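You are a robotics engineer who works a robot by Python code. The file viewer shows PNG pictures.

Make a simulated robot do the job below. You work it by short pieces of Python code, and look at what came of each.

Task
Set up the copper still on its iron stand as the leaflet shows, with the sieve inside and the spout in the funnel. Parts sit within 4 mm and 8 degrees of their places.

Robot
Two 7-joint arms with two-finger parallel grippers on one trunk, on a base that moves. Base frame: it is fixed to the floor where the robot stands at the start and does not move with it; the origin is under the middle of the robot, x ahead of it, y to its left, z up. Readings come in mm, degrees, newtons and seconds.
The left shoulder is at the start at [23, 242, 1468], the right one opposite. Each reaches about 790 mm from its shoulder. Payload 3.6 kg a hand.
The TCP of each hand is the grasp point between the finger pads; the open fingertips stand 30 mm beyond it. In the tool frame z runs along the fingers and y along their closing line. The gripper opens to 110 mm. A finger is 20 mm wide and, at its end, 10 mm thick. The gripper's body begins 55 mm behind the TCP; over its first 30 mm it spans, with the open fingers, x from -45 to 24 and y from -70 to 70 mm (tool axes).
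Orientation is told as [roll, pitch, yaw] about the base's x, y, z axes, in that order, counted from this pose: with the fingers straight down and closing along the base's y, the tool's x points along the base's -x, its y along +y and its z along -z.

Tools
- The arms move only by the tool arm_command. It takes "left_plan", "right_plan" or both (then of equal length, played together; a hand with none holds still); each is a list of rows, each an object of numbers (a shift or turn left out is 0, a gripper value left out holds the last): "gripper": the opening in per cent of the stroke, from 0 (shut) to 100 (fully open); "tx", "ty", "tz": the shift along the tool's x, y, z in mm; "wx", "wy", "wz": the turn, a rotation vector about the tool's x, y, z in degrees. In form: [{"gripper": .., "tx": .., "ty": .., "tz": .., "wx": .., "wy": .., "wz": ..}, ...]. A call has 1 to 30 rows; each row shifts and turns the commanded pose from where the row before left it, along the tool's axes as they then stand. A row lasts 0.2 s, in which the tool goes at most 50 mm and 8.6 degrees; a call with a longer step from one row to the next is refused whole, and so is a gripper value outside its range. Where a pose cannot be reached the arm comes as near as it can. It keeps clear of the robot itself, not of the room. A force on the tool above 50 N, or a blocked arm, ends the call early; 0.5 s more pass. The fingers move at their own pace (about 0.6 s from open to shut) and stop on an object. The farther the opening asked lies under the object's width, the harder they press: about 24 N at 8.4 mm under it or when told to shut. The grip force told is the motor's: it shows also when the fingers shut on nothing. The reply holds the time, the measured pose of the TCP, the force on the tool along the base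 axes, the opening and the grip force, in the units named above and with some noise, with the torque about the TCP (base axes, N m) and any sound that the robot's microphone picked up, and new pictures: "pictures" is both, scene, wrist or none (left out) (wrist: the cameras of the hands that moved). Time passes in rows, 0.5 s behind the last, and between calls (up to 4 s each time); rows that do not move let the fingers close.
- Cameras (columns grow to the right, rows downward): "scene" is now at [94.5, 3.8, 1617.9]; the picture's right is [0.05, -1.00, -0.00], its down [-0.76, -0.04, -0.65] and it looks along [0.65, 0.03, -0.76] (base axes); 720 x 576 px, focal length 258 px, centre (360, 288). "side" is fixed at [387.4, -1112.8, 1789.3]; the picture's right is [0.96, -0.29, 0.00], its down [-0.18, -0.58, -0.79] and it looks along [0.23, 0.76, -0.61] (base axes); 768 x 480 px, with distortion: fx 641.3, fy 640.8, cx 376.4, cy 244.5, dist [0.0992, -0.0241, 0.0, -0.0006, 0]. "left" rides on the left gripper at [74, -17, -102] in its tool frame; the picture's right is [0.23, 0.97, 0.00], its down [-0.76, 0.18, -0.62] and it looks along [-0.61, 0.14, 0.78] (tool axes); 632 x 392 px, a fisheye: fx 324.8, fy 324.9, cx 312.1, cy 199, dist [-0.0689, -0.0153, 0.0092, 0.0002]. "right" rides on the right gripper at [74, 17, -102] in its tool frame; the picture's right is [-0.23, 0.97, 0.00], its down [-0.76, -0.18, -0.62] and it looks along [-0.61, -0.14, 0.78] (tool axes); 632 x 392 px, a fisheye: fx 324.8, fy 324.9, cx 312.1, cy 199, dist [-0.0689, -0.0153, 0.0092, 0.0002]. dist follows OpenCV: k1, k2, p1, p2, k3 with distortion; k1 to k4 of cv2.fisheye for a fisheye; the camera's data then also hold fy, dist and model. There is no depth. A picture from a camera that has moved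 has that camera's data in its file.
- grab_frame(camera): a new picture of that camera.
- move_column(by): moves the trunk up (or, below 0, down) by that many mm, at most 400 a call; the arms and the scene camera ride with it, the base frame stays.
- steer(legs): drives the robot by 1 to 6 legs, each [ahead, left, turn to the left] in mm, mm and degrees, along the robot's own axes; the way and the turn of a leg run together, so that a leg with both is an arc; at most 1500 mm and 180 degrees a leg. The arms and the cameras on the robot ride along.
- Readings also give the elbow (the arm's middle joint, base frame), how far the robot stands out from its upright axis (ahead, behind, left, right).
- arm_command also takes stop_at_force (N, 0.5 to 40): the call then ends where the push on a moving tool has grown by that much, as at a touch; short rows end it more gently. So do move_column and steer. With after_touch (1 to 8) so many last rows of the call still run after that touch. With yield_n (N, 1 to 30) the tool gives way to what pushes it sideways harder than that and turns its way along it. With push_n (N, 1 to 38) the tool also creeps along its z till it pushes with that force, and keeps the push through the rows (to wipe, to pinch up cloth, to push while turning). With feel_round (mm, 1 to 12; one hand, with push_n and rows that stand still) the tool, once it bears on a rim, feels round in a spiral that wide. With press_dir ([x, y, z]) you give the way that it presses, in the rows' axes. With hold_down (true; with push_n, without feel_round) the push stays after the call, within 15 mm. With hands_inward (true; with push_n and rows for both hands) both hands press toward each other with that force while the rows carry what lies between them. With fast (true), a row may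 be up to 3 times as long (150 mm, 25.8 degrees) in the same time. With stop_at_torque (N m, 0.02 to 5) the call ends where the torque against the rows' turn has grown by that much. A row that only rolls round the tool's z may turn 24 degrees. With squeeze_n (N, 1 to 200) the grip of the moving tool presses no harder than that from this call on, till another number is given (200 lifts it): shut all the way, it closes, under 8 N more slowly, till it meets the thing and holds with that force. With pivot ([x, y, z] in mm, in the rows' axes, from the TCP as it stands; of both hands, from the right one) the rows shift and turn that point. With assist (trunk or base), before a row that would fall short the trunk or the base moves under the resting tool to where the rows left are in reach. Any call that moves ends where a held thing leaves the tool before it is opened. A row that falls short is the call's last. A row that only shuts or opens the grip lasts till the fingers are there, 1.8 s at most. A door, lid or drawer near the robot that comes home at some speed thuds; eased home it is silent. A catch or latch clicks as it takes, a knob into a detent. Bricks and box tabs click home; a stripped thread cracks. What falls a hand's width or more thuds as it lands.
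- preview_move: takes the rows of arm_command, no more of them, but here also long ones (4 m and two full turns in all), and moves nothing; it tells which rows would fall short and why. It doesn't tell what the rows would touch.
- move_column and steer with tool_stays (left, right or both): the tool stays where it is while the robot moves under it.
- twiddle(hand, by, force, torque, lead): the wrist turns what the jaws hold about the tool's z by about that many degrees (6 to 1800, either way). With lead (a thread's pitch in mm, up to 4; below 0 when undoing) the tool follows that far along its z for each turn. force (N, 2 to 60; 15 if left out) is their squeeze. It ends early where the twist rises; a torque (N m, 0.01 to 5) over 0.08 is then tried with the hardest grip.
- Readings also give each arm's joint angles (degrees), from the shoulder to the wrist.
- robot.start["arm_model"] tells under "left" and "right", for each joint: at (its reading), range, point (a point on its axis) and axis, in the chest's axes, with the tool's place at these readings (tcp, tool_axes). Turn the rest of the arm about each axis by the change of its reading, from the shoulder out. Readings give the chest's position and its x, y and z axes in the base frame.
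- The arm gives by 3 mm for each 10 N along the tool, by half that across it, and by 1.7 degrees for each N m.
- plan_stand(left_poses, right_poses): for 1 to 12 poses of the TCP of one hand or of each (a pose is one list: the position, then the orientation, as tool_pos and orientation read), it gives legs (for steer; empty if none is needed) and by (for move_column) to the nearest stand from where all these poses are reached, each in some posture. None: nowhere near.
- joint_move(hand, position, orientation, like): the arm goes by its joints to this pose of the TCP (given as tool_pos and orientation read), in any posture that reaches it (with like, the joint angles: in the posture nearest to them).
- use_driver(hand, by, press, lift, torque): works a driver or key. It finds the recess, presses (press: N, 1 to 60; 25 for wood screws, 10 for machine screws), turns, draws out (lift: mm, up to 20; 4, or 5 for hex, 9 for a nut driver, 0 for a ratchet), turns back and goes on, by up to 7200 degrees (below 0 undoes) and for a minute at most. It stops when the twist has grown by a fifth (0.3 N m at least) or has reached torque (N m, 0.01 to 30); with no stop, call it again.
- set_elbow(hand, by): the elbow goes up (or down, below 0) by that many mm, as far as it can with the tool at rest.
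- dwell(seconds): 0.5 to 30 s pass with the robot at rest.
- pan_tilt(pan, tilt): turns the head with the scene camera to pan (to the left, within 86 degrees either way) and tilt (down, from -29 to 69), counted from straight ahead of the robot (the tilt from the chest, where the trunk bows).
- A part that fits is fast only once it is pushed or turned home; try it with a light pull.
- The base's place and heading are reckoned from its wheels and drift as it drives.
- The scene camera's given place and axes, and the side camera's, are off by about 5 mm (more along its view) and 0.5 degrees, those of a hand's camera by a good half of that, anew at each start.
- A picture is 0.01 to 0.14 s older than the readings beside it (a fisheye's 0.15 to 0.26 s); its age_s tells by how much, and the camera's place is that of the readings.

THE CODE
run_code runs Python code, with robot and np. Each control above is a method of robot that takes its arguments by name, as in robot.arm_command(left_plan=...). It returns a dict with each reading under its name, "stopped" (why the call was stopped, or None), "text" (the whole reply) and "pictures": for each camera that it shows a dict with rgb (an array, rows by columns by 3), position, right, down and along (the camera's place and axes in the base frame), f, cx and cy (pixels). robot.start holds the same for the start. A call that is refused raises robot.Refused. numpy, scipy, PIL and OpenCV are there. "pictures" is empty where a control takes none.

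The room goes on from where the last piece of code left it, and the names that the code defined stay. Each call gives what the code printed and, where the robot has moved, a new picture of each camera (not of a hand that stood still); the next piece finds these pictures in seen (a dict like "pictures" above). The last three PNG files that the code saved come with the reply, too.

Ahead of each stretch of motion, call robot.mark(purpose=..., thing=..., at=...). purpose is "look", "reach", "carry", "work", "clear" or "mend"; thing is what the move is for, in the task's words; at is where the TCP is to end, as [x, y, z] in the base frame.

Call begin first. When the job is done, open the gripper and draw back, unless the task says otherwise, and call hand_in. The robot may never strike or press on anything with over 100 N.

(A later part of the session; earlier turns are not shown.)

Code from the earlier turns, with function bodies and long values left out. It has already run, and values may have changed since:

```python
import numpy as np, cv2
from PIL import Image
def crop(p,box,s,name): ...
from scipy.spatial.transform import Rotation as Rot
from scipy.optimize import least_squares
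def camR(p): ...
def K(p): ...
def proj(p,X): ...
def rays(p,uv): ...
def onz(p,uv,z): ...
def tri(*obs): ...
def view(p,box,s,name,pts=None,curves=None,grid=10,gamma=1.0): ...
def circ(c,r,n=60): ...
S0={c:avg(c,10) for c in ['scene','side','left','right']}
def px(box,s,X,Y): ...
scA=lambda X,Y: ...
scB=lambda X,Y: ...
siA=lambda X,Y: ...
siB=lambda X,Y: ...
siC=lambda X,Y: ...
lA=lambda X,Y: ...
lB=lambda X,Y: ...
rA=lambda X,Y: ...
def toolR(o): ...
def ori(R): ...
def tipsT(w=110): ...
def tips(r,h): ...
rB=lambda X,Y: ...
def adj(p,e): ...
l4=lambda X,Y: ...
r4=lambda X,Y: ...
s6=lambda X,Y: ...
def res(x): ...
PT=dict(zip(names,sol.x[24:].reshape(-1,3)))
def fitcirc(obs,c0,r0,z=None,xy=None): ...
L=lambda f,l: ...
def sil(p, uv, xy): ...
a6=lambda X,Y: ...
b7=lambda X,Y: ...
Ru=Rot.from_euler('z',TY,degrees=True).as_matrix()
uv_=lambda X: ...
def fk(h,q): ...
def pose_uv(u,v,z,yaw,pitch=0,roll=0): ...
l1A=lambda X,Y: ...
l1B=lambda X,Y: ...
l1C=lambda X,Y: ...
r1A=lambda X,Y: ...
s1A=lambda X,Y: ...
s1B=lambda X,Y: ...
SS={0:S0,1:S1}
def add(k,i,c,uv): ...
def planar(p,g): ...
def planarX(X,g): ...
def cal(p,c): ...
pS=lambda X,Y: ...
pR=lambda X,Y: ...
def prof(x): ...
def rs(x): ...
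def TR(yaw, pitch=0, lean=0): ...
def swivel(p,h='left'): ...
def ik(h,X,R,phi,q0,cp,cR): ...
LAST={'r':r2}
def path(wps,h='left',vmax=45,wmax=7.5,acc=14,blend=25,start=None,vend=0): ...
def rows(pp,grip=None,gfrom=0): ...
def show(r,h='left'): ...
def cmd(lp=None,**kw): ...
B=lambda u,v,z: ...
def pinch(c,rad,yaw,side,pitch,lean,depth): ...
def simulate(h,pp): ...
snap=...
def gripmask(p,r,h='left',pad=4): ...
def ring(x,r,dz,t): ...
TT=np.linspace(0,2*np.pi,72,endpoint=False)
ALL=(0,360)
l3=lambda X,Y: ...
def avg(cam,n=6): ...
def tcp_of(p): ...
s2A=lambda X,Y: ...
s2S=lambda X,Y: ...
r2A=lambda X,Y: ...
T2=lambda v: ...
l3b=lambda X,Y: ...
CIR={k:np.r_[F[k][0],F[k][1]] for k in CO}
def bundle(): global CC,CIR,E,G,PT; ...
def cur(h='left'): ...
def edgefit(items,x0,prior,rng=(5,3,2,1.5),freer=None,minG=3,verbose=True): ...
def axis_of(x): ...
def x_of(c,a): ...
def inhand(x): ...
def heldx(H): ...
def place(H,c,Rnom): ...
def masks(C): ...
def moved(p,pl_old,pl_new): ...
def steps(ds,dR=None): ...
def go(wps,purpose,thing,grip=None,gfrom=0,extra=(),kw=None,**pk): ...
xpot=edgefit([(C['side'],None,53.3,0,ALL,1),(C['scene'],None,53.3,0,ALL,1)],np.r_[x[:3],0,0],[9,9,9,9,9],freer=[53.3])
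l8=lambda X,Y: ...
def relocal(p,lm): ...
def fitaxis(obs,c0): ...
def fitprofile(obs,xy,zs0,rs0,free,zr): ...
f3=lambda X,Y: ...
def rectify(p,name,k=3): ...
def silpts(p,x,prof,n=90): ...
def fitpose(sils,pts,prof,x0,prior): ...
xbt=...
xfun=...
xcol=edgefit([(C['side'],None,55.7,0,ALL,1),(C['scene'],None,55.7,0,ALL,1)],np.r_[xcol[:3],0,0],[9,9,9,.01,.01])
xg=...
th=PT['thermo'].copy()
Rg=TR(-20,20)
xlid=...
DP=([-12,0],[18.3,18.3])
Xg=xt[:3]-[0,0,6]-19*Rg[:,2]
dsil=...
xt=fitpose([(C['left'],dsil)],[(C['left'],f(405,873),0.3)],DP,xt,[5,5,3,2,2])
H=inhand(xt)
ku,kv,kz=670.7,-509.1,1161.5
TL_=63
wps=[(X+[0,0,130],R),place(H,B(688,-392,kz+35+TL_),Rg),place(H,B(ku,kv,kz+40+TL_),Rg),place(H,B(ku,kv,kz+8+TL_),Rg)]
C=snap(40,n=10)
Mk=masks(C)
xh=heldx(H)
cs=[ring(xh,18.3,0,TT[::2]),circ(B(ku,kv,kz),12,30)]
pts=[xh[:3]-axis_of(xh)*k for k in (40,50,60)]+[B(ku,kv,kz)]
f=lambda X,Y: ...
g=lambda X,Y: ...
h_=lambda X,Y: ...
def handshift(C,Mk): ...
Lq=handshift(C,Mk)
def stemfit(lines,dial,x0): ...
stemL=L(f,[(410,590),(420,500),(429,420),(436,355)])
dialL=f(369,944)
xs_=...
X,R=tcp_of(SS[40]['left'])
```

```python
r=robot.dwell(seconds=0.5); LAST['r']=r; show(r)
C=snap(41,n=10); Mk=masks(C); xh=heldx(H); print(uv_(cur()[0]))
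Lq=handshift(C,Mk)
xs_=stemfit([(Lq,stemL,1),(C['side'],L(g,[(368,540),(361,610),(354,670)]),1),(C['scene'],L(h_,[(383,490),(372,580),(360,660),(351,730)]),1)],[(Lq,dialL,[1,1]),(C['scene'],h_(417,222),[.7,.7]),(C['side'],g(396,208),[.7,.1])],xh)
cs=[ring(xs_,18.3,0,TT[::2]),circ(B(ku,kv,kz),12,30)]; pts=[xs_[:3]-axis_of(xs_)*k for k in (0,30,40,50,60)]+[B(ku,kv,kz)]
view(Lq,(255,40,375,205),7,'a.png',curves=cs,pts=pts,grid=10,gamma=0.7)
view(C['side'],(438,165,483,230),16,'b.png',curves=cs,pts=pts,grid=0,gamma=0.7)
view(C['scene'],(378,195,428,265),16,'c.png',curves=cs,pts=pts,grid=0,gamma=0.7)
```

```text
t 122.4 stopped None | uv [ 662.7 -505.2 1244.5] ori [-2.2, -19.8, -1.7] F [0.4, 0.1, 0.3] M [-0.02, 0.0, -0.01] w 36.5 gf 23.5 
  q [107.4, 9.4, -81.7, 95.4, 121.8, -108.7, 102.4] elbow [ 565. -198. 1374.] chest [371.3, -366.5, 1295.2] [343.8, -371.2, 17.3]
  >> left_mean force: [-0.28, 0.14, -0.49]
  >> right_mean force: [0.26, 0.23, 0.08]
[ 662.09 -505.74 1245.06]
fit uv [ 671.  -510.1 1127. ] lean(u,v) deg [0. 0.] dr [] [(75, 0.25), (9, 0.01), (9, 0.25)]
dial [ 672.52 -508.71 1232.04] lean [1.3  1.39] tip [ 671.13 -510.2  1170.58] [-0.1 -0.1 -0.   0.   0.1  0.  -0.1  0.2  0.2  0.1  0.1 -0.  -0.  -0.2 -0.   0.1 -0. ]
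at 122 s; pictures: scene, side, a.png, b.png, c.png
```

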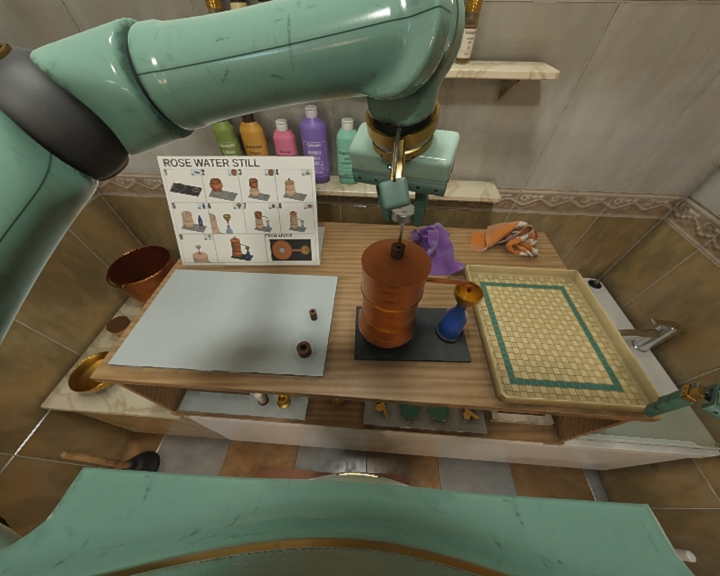

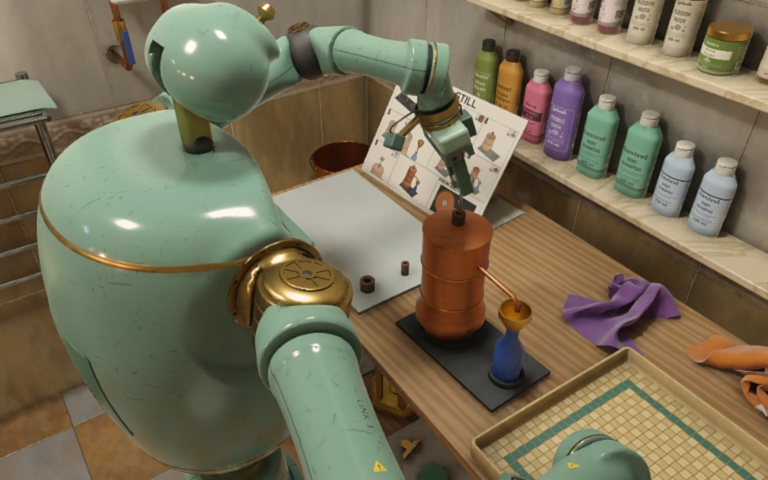

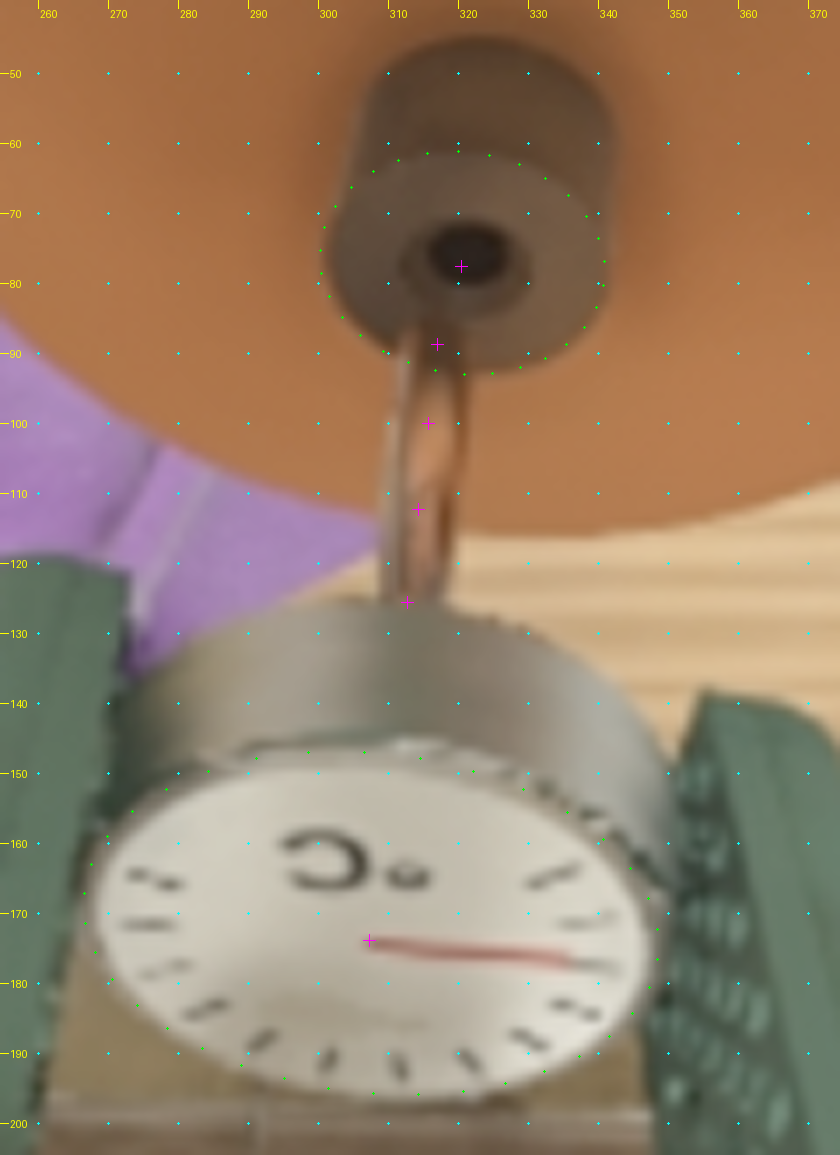

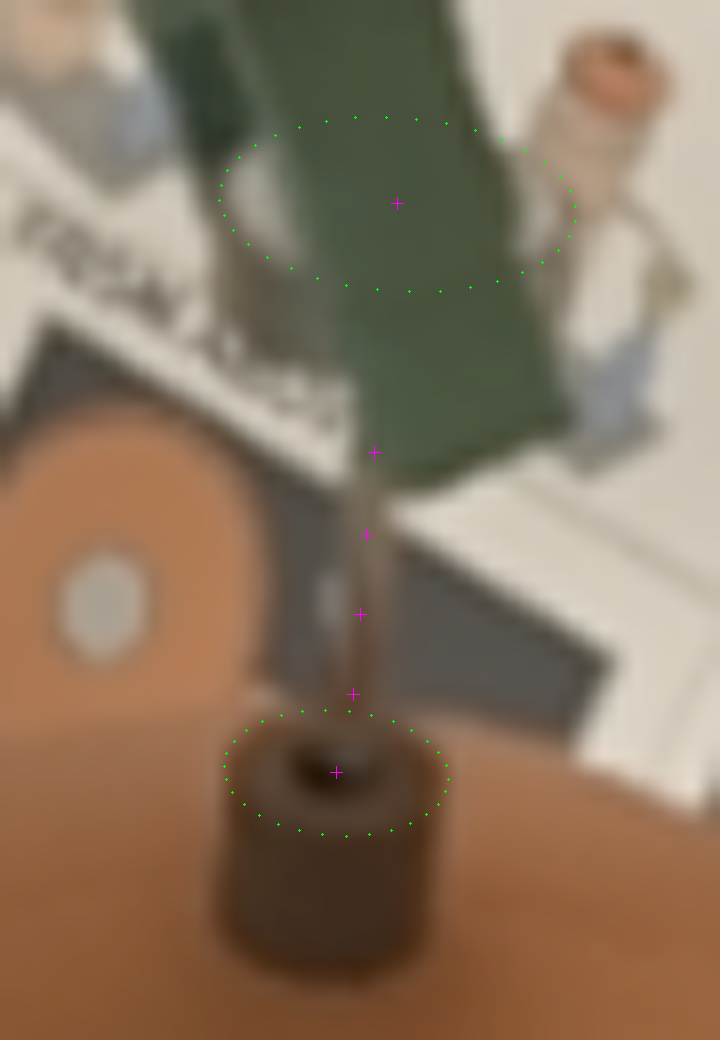

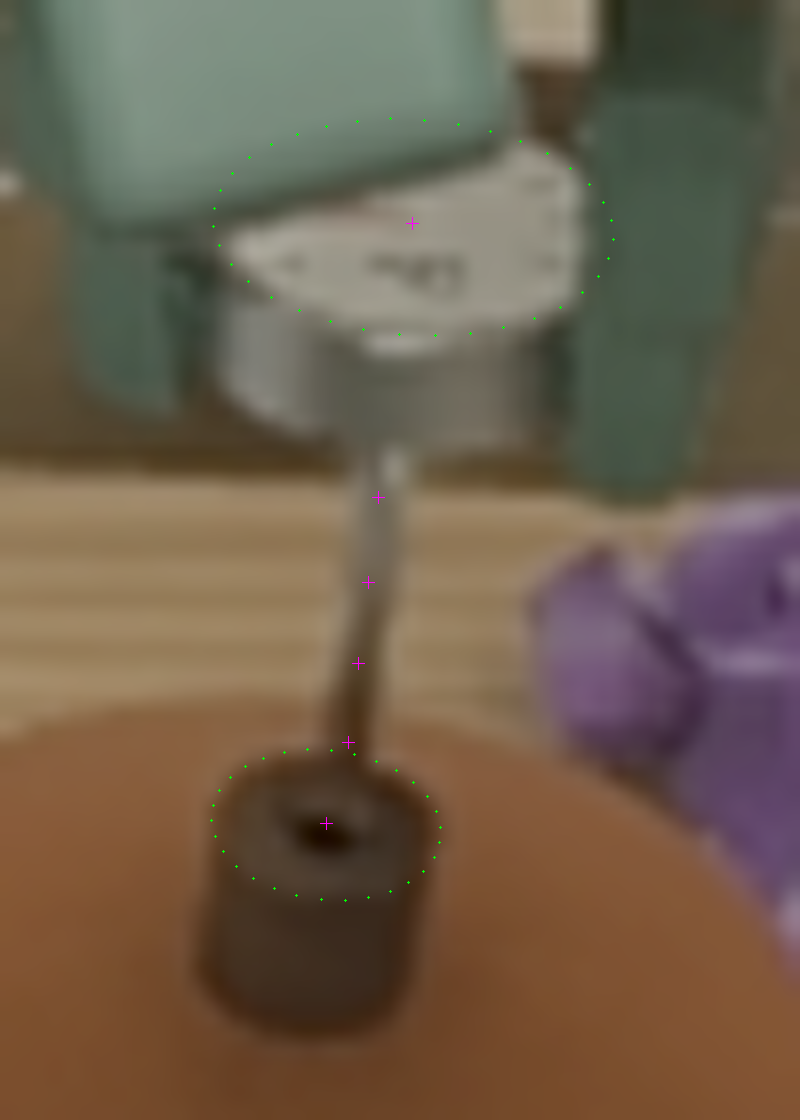

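```python
X,R=cur(); a=axis_of(xs_); v=np.cross(a,[0,0,1]); dR=Rot.from_rotvec(v/np.linalg.norm(v)*np.arcsin(np.linalg.norm(v))).as_matrix()
tipw=xs_[:3]-61.5*a; d=uv_(dR@(X-tipw)-(X-tipw))+[-0.6,1.25,0]; print(d)
z0=(r['left_tool_pos'][2]+X[2])/2
robot.mark(purpose='carry',thing='thermometer',at=list((X+B(d[0],d[1],-58)).round()))
r=cmd(steps([(d[0],d[1],-2),(0,0,-2)]+[(0,0,-1.8)]*6+[(0,0,-2.5),(0,0,-3.5)]+[(0,0,-4.2)]*7+[(0,0,-3)]+[(0,0,-1.5)]*8,dR),stop_at_force=3)
print('sank',z0-r['left_tool_pos'][2],z0-cur()[0][2])
C=snap(42); Mk=masks(C)
view(C['left'],(200,20,430,230),4,'a.png',grid=0,gamma=0.7)
view(C['side'],(410,175,510,275),8,'b.png',grid=0,gamma=0.7)
view(C['scene'],(355,210,445,300),9,'c.png',grid=0,gamma=0.7)
```

```text
[-2.29 -0.56 -0.14]
t 127.8 stopped stopped in row 25 (left hand): the force on the tool changed by as much as was asked; the commanded pose now lies on the row's line, as far along as the tool got | uv [ 660.5 -506.5 1186.5] ori [-0.7, -20.4, -2.1] F [0.7, 0.6, 0.8] M [0.01, -0.02, 0.02] w 36.5 gf 23.6 
  q [101.9, 9.6, -85.9, 99.6, 112.7, -104.9, 104.0] elbow [ 574. -196. 1341.] chest [371.1, -366.4, 1295.2] [343.8, -371.2, 17.3]
  >> left joints allow a turn about the tool's z of: [300.0, -120.0]
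  >> stopped in row 25 (left hand): the force on the tool changed by as much as was asked; the commanded pose now lies on the row's line, as far along as the tool got
sank 58.27886373554634 57.919076067863216
at 128 s; pictures: scene, left, side, a.png, b.png, c.png
```

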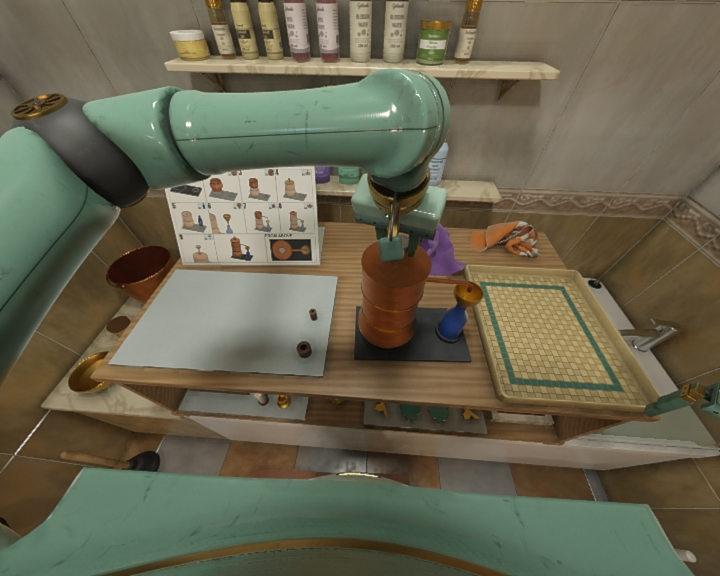

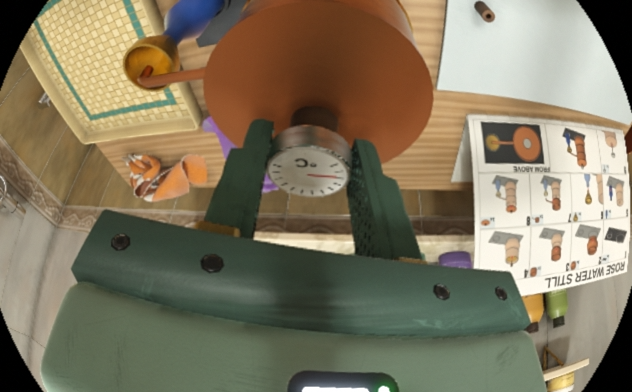

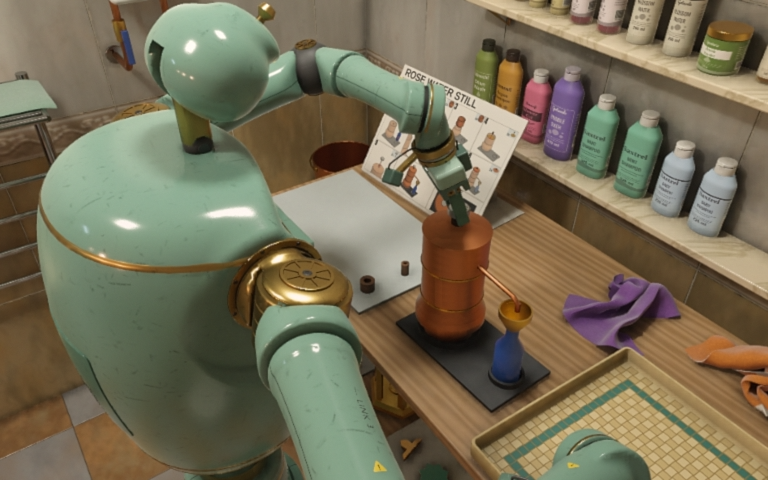

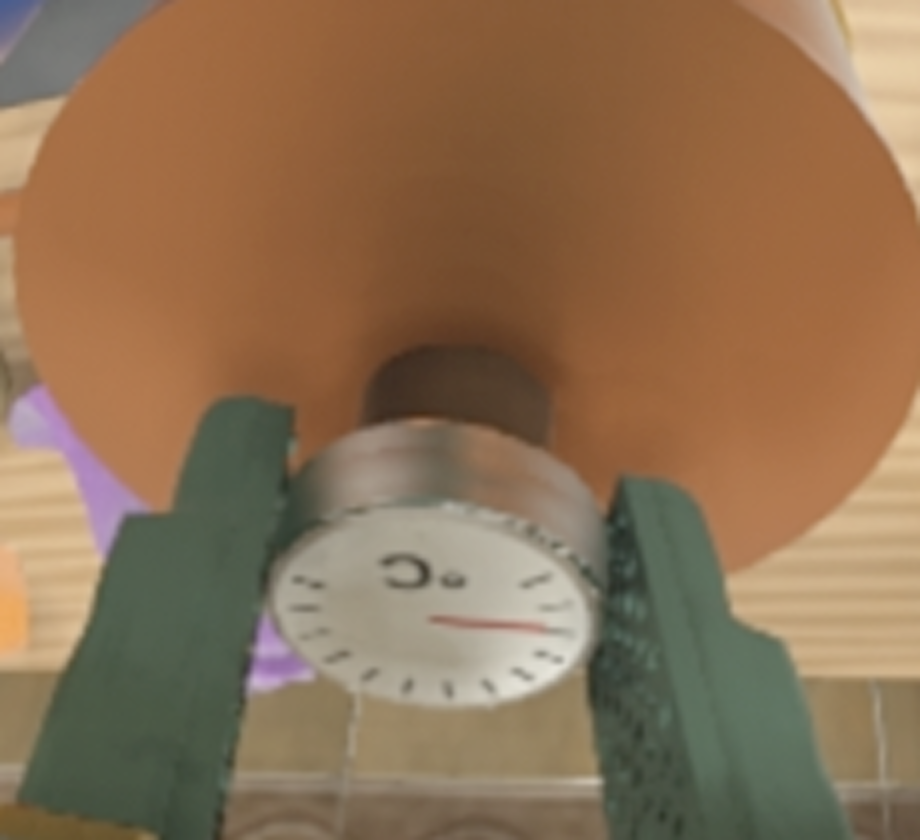

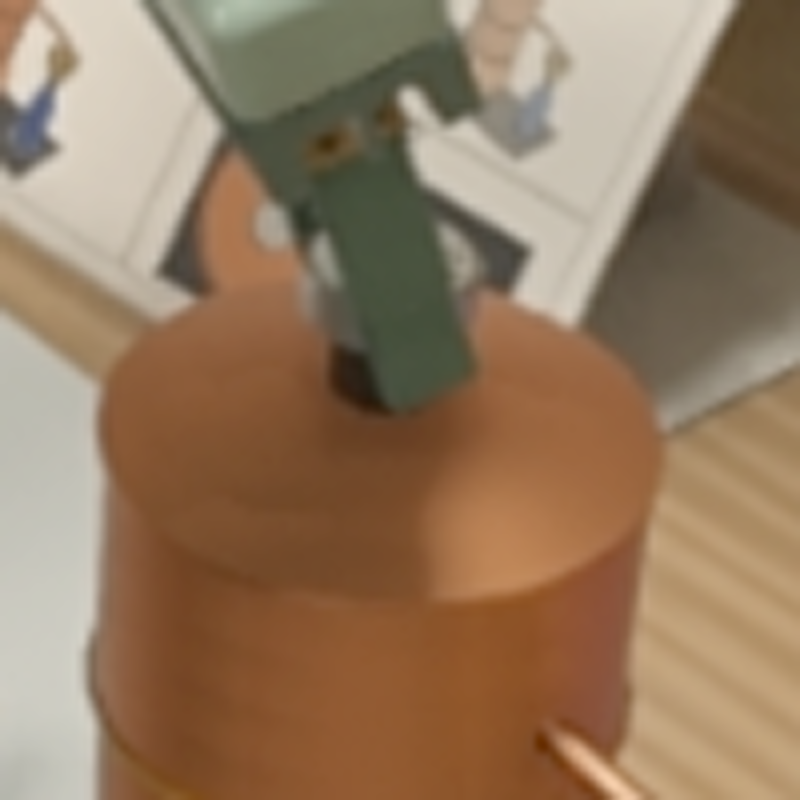

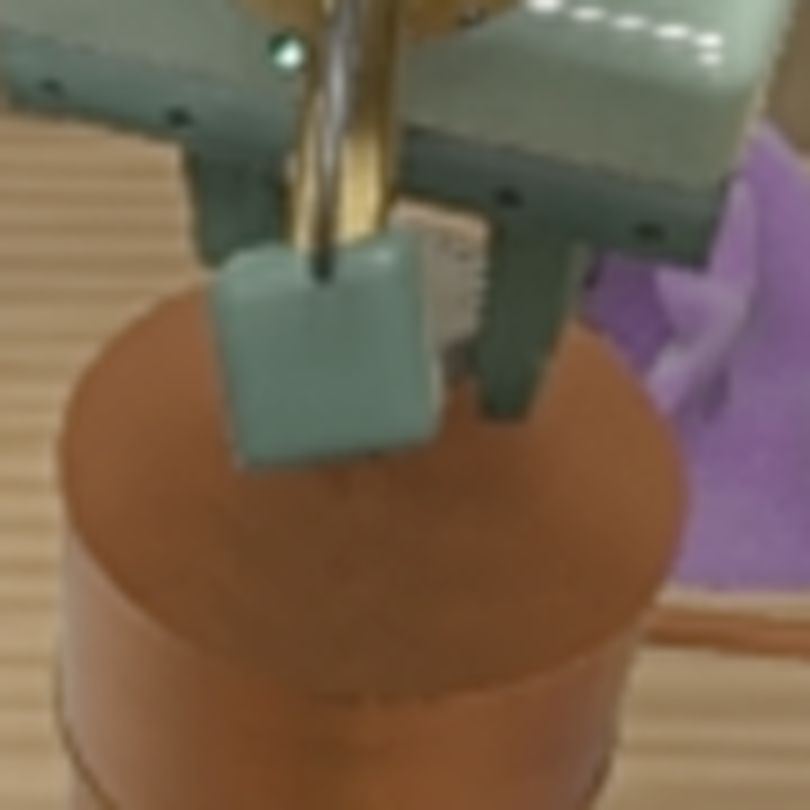

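```python
X,R=cur(); end=B(630,-290,1235)
robot.mark(purpose='clear',thing='thermometer',at=[float(a) for a in end.round()])
lp=[{'gripper':100},{'tx':0}]+rows(path([(X-55*R[:,2],R),(end,R)],blend=22,acc=10,vmax=36))+[{'tx':0}]
t=robot.preview_move(left_plan=lp)['text']; print(t); assert 'every row' in t
r=cmd(lp)
C=snap(43,n=10); Mk=masks(C)
view(C['side'],(385,185,560,420),5,'a.png',grid=0,gamma=0.8)
view(C['scene'],(345,220,495,370),7,'b.png',pts=np.array([PT[k] for k in('stFL','stFR','stBL','stBR')]),grid=0,gamma=0.8)
view(C['left'],(0,0,260,200),5,'c.png',grid=0,gamma=0.8)
```

```text
every row is in reach
t 131.2 stopped None | uv [ 629.8 -288.3 1235.2] ori [-0.4, -20.5, -2.5] F [-0.4, -0.3, -0.5] M [-0.03, 0.01, -0.01] w 109.9 gf 0.1 
  q [106.4, 50.2, -79.7, 125.4, 126.5, -109.2, 91.5] elbow [ 479.    7. 1348.] chest [371.1, -366.2, 1295.0] [343.8, -371.2, 17.3]
  >> left joints allow a turn about the tool's z of: [300.0, -90.0]
at 131 s; pictures: scene, left, side, a.png, b.png, c.png
```

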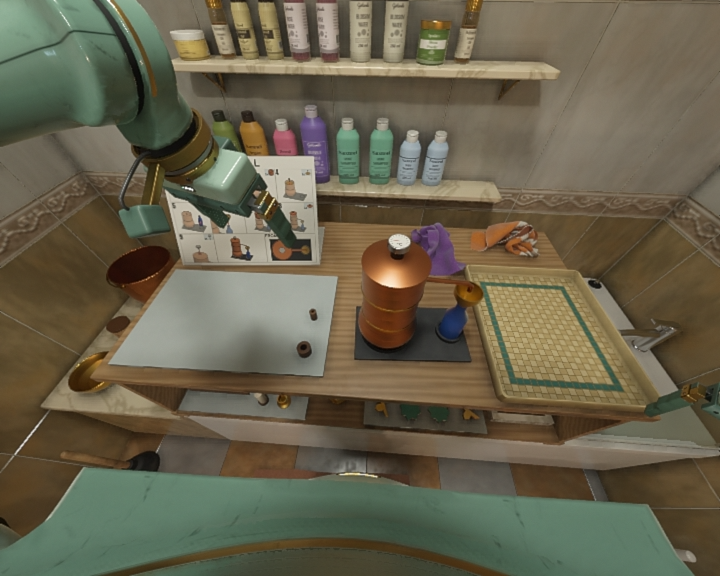

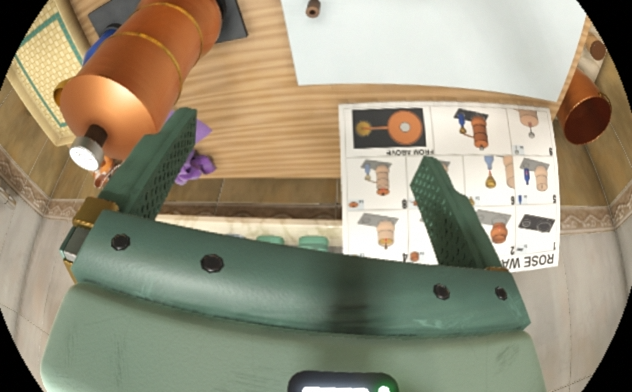

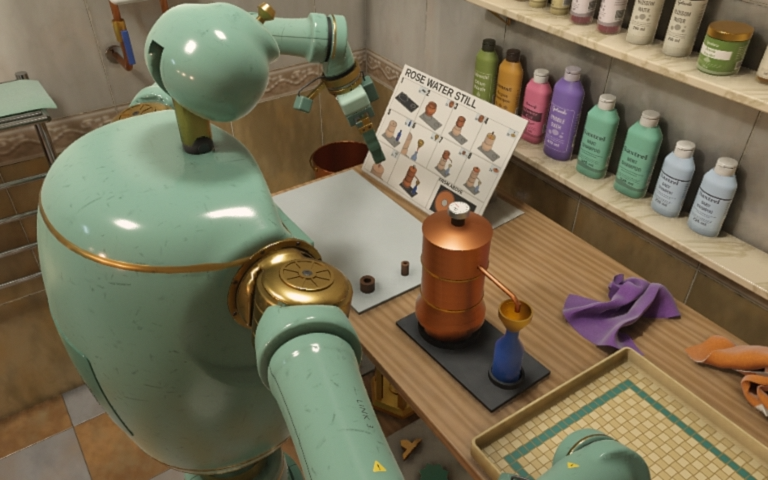

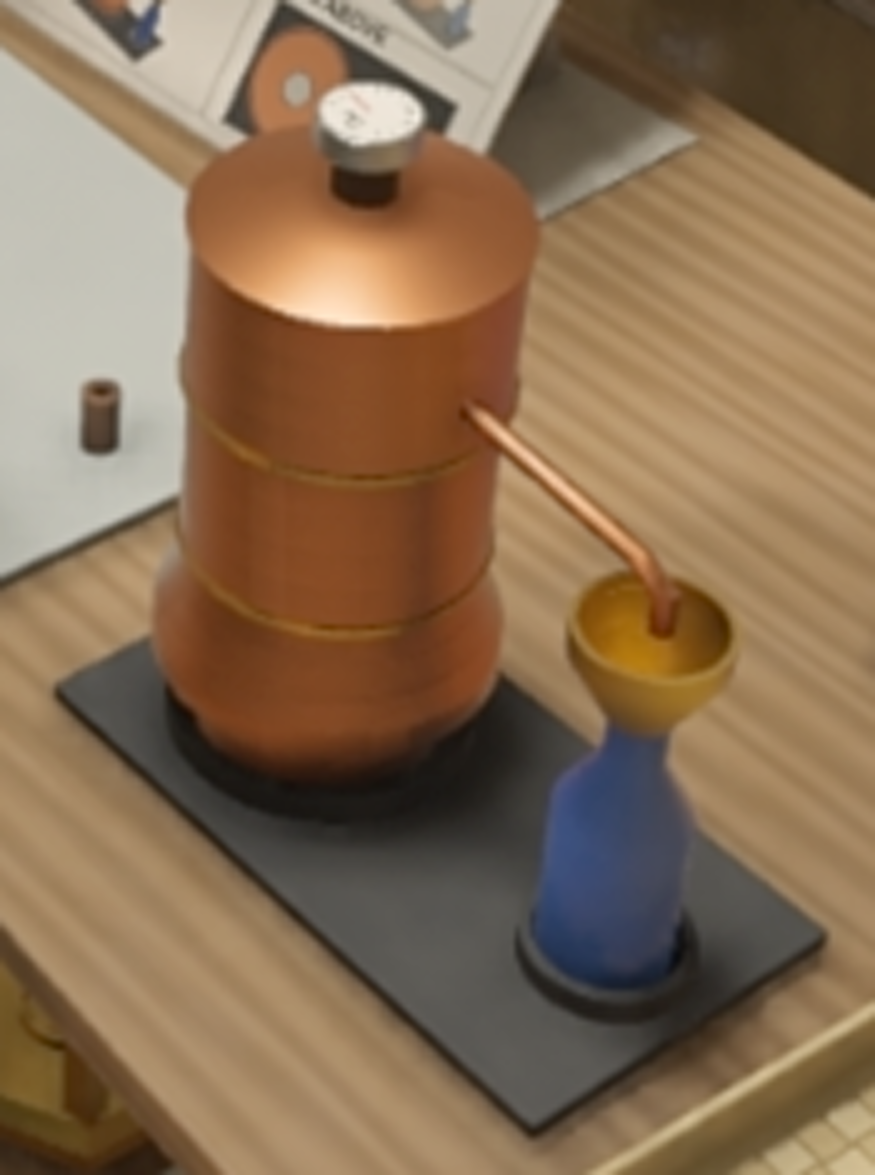

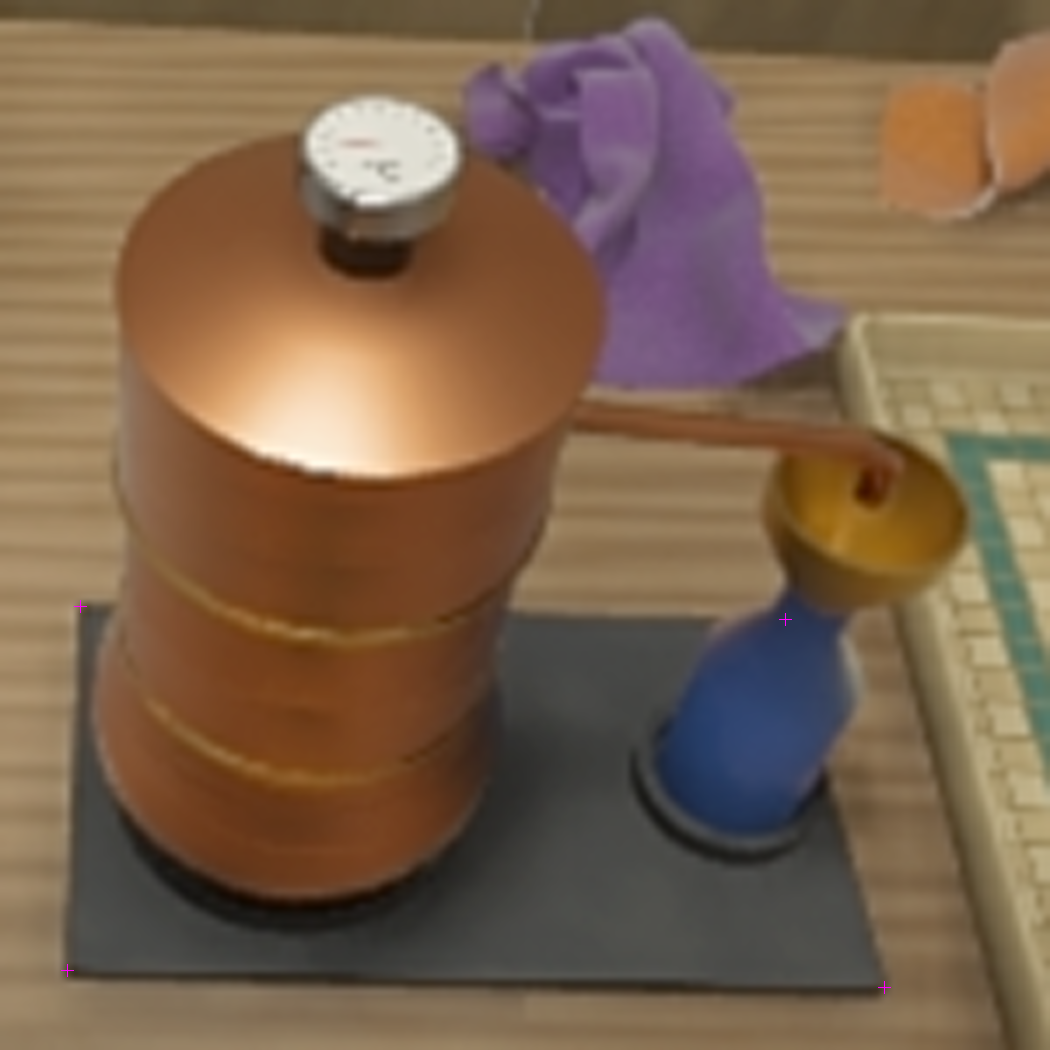

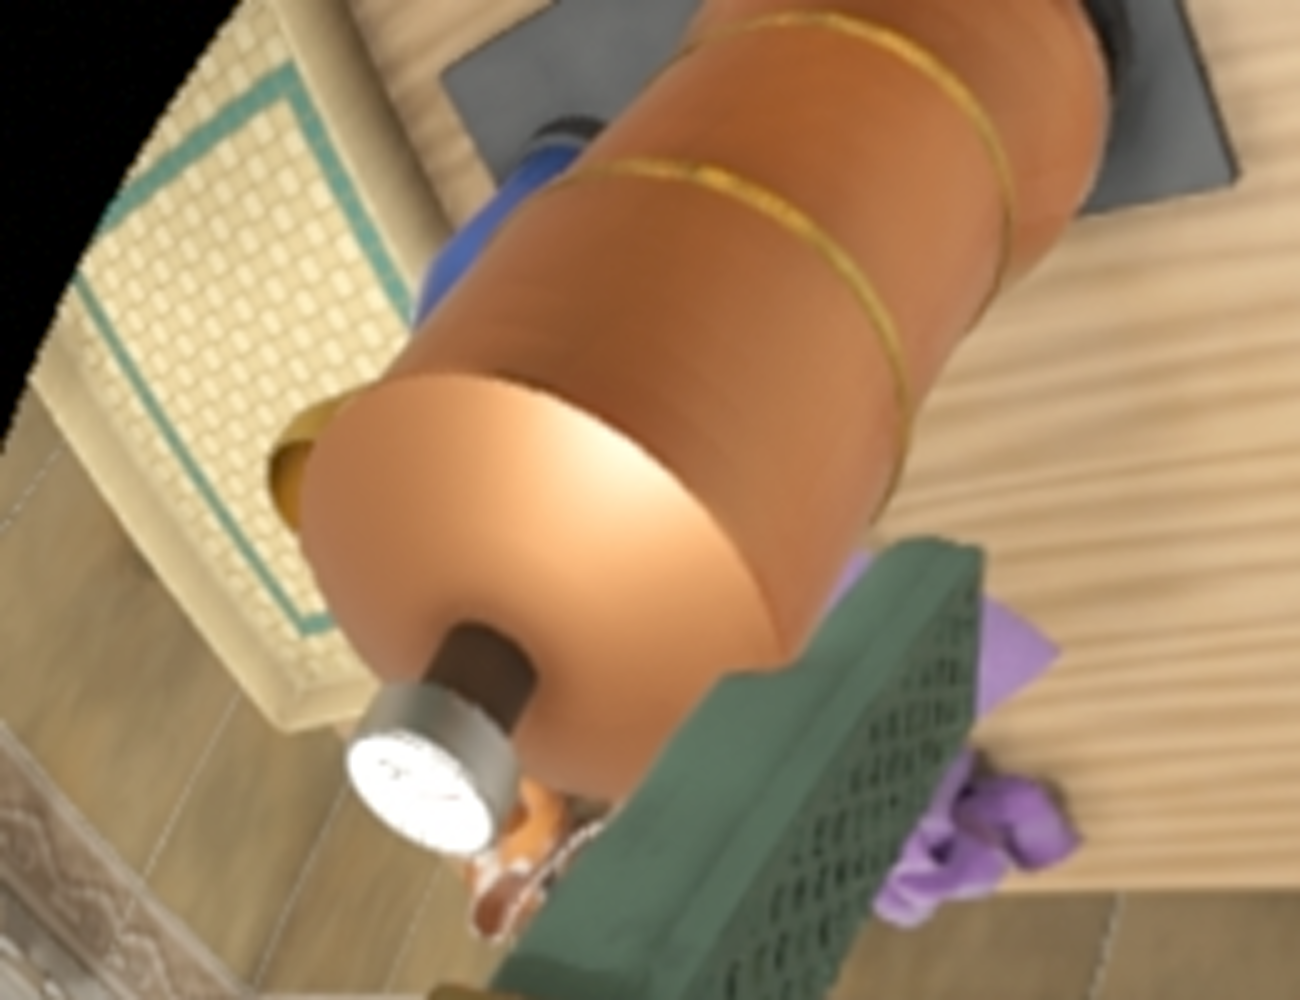

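```python
g=lambda X,Y:px((385,185),5,X,Y); h_=lambda X,Y:px((345,220),7,X,Y); f=lambda X,Y:px((0,0),5,X,Y)
big=uv_(CIR['bigin'][:3]); small=uv_(CIR['smallin'][:3])
dial=uv_(tri((C['side'],np.array(g(371,113))),(C['scene'],np.array(h_(382,150))),(C['left'],np.array(f(421,792))))[0])
tip=uv_(tri((C['side'],np.array(g(661,629))),(C['scene'],np.array(h_(868,495))))[0])
xl_=edgefit([(C['side'],None,62.5,0,(75,285),0),(C['scene'],None,62.5,0,(75,285),0),(C['left'],Mk['left'],62.5,0,ALL,0)],xlid[:5],[9,9,9,9,9],rng=(3,2,1.5))
xf_=edgefit([(C['side'],None,25.2,0,ALL,1),(C['scene'],None,25.2,0,ALL,1)],xfun[:5],[5,5,3,9,9],rng=(3,2,1.5))
for n,p_,ref in [('pot',uv_(xpot[:3]),big),('column',uv_(xcol[:3]),big),('head',uv_(xg[:3]),big),('lid',uv_(xl_[:3]),big),('dial',dial,big),('bottle',uv_(xbt[:3]),small),('funnel',uv_(xf_[:3]),small),('spout tip',tip,small)]:
    print(n,'off by',np.linalg.norm((p_-ref)[:2]).round(1),'z',p_[2].round(1))
print('spout turn error',np.degrees(np.arctan2(*(tip-uv_(xg[:3]))[1::-1])-np.arctan2(*(small-big)[1::-1])).round(1))
Image.fromarray(np.clip(np.abs(SS[43]['side']['rgbf']-S0['side']['rgbf'])*4,0,255).astype(np.uint8)).save('a.png')
```

```text
fit uv [ 669.7 -508.7 1127.2] lean(u,v) deg [-0.2  0.1] dr [] [(60, 0.26), (60, 0.22), (71, 0.23)]
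fit uv [ 671.5 -663.7 1053.7] lean(u,v) deg [ 1.  -1.7] dr [] [(109, 0.18), (64, 0.29)]
pot off by 0.9 z 985.2
column off by 1.2 z 1058.6
head off by 1.1 z 1127.1
lid off by 0.9 z 1127.2
dial off by 1.2 z 1172.5
bottle off by 0.9 z 1012.0
funnel off by 1.8 z 1053.7
spout tip off by 1.8 z 1049.0
spout turn error 0.3
at 131 s; pictures: a.png
```

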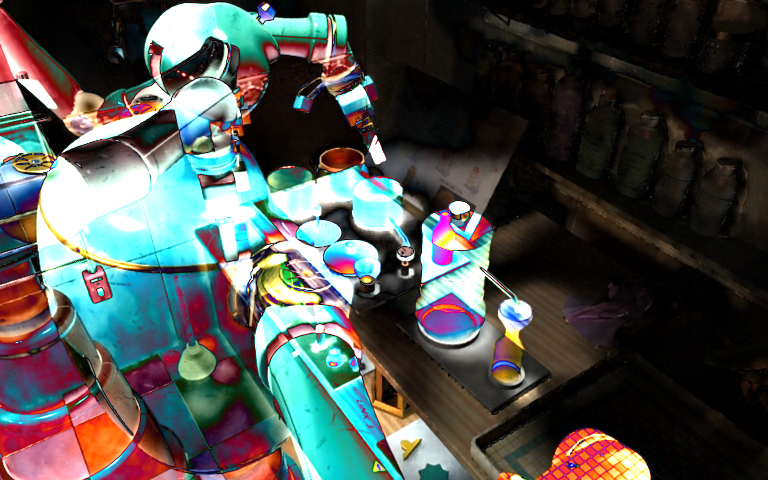

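Request:
hand_in()

```text
Handed in.
```

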